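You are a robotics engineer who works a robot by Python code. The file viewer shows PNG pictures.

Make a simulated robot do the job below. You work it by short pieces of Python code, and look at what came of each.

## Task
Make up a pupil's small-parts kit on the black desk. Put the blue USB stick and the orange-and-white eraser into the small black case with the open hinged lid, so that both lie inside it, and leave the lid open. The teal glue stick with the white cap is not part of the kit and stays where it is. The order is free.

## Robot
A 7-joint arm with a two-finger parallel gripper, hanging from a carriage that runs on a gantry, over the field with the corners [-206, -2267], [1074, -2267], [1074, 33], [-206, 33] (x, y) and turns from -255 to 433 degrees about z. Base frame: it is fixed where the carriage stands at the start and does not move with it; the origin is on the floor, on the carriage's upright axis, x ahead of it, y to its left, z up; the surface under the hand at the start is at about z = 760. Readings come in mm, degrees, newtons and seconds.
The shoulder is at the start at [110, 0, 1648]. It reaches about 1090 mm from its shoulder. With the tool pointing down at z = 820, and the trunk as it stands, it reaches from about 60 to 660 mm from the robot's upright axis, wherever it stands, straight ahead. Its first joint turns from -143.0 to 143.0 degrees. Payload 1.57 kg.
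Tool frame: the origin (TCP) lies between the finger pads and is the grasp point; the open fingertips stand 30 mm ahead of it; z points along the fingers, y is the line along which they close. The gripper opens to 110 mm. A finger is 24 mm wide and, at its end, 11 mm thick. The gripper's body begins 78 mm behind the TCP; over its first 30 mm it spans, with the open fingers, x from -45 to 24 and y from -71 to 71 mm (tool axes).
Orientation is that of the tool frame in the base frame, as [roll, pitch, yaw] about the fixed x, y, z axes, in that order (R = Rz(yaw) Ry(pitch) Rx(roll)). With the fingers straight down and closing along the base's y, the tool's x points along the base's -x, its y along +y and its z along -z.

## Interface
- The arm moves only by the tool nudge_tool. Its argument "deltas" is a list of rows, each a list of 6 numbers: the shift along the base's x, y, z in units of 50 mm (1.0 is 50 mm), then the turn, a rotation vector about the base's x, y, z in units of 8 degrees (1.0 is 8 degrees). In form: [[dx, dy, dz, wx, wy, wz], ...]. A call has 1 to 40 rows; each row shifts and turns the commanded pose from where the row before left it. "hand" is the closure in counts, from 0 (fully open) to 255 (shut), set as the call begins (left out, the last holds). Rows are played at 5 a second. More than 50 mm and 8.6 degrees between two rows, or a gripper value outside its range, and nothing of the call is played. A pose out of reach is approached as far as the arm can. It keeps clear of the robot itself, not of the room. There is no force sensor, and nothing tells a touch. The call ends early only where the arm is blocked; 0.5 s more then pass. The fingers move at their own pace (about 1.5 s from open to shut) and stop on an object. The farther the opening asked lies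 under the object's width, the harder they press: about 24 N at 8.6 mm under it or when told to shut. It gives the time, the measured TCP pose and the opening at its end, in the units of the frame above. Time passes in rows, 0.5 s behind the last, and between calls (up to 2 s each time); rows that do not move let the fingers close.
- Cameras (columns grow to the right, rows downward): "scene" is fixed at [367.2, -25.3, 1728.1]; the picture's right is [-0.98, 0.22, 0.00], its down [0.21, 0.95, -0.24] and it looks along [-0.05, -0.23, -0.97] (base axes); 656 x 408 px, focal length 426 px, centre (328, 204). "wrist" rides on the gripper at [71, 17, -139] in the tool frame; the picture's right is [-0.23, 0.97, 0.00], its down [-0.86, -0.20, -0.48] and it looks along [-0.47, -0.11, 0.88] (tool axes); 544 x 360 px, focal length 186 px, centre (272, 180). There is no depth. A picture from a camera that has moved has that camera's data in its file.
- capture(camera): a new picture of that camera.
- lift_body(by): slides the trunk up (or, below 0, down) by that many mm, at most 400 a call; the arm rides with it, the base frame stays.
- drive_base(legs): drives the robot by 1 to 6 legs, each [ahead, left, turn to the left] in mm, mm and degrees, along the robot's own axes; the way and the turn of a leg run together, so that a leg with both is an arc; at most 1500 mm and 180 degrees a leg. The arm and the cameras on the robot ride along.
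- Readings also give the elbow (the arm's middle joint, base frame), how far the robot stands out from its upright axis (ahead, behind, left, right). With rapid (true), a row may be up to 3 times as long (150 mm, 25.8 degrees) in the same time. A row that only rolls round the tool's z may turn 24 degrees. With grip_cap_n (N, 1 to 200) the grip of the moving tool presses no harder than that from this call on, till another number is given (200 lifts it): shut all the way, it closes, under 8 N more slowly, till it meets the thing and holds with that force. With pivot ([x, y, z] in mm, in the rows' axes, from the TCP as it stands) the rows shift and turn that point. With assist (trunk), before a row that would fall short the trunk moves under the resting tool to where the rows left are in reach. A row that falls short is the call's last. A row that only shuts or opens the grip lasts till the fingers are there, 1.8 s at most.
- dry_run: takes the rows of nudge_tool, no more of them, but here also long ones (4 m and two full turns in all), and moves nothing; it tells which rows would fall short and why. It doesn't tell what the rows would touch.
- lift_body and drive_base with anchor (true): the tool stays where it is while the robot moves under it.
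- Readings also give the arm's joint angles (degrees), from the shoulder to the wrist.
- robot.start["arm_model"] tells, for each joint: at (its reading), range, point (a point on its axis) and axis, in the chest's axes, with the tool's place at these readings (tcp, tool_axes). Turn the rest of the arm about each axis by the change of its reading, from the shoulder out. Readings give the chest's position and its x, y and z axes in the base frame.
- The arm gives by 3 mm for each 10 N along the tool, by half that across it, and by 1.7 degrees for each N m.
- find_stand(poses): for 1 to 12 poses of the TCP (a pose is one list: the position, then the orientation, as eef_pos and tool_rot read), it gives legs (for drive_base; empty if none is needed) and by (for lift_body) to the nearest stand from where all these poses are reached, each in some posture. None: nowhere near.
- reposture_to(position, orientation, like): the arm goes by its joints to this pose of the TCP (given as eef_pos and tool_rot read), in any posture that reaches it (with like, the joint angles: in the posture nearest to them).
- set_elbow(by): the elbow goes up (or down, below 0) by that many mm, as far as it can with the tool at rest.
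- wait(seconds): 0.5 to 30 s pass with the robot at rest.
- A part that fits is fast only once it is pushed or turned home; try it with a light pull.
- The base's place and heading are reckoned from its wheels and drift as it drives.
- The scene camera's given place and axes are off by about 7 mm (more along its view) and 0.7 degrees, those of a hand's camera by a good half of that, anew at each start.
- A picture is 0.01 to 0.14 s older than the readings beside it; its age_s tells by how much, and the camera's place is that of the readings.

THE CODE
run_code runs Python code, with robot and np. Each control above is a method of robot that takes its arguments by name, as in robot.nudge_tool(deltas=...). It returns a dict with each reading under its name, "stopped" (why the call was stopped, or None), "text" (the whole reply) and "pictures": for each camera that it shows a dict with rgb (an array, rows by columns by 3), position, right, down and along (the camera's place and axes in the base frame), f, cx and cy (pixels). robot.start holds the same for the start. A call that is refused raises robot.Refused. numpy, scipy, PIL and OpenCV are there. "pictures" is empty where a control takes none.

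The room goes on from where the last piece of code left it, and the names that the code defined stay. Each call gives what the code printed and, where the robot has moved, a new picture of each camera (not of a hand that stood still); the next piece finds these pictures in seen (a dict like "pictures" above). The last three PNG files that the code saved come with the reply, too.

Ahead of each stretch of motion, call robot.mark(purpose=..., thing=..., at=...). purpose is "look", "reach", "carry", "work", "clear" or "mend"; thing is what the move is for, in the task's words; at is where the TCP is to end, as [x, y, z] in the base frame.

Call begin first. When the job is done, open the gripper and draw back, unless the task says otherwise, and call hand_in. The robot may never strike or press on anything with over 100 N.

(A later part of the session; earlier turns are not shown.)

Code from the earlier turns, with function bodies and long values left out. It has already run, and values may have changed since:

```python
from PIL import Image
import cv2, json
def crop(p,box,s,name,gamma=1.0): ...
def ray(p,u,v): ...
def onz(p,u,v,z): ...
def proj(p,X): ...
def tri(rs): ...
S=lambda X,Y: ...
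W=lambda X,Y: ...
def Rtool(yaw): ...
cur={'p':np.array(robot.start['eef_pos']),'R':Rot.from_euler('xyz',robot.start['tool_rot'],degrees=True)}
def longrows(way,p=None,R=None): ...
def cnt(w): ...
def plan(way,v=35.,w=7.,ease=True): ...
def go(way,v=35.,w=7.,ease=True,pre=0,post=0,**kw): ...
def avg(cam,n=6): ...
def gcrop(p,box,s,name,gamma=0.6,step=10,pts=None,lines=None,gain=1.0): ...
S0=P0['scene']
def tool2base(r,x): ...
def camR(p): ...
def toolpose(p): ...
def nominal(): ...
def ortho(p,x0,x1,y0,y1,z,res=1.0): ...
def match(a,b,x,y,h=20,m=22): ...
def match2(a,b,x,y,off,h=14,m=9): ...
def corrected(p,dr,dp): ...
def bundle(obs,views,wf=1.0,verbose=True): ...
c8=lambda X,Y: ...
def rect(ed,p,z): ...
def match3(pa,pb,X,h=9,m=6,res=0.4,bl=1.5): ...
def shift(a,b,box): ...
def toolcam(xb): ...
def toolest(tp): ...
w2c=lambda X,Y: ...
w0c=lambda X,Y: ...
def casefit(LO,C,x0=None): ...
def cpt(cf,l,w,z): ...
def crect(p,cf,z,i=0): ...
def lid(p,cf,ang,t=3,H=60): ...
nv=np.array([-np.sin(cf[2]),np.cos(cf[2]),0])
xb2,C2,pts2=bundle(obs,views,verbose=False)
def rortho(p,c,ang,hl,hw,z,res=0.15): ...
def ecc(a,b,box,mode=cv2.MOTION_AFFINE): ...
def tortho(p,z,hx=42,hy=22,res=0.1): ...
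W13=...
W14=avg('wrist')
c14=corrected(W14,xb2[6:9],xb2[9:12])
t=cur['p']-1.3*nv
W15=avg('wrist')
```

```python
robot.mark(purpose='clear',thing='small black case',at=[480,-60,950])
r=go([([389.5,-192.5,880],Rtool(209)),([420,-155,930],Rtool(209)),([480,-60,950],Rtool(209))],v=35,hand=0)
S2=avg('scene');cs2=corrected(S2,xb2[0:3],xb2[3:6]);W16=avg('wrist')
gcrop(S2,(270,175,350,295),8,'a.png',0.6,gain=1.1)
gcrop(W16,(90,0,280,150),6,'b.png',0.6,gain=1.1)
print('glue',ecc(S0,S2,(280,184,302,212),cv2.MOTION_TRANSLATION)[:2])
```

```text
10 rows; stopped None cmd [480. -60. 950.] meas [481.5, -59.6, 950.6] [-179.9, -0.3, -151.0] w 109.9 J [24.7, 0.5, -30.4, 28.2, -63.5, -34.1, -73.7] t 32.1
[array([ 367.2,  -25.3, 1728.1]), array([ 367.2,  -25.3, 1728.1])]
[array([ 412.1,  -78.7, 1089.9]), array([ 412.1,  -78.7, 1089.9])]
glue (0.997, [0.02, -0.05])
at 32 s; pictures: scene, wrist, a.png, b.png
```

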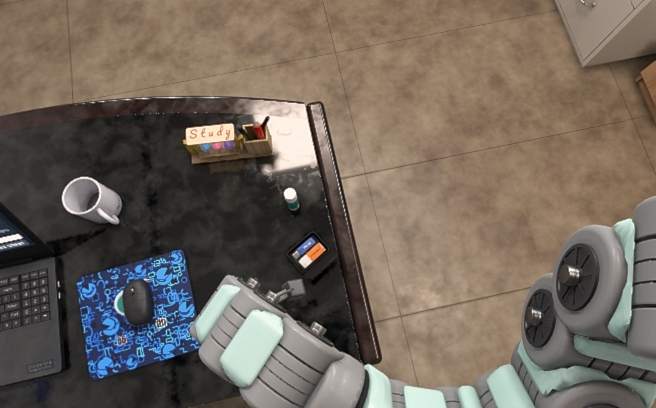

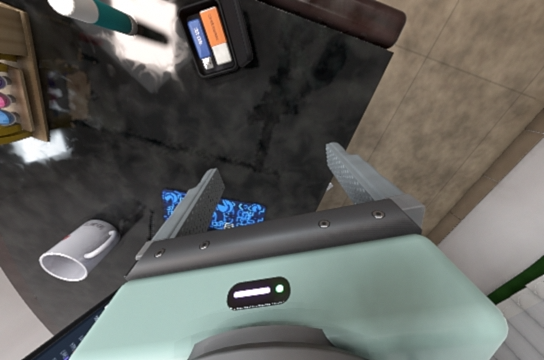

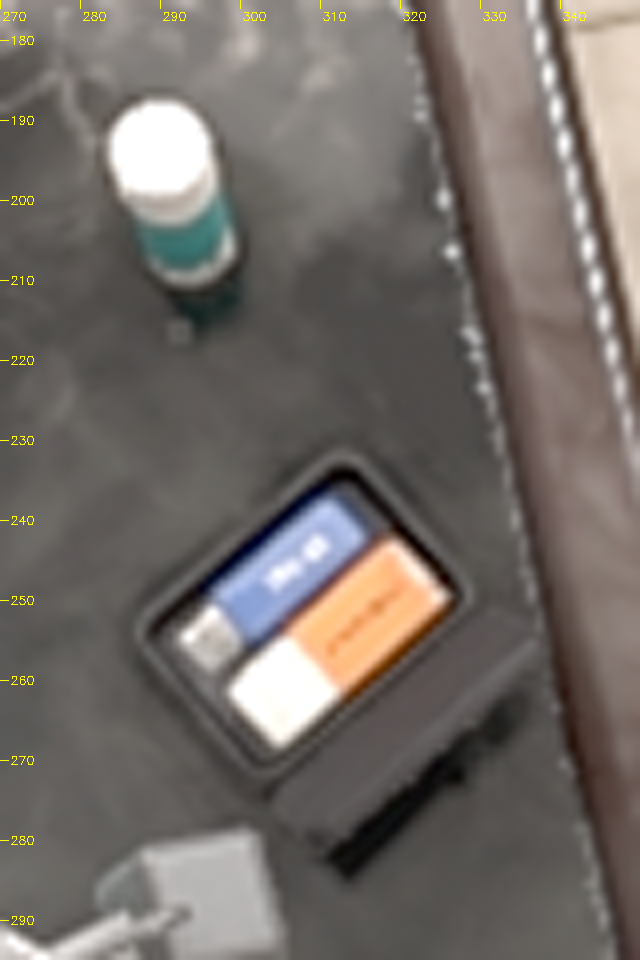

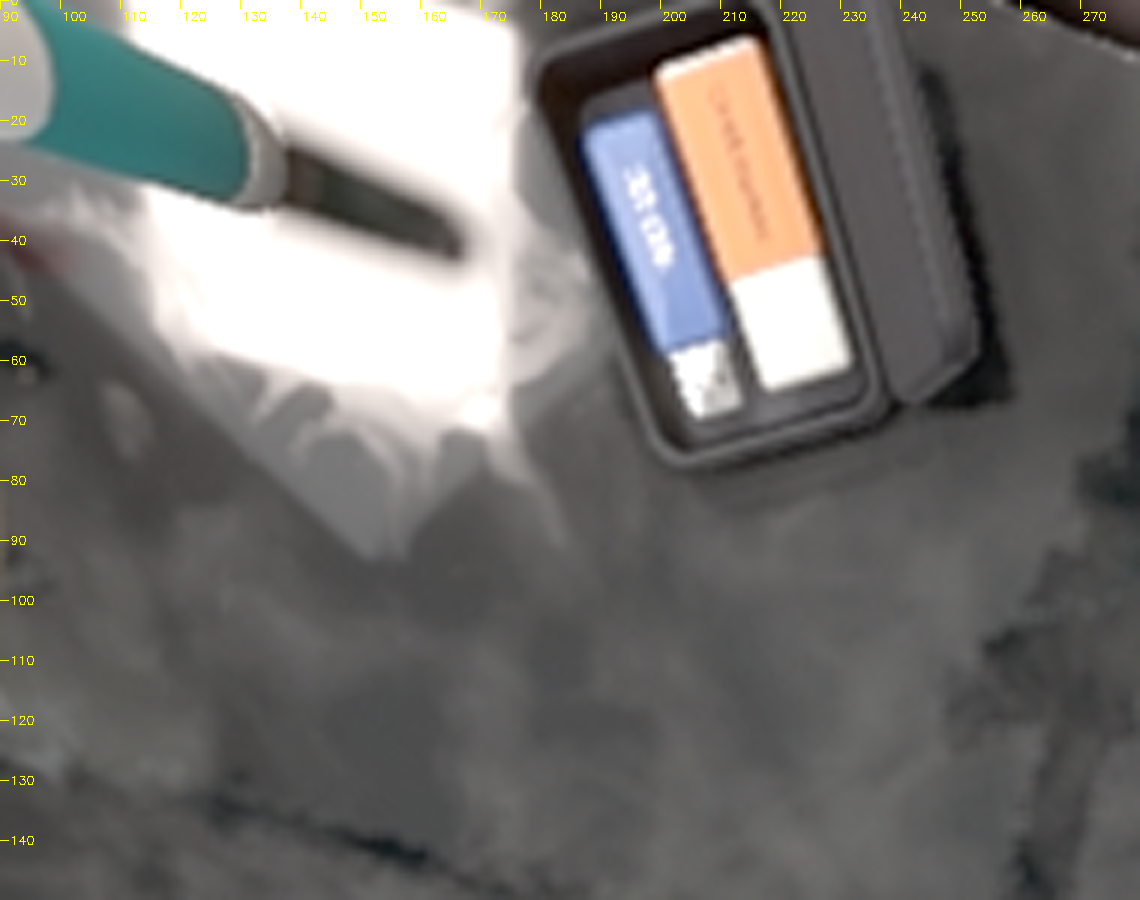

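Request:
hand_in()

```text
Handed in.
```

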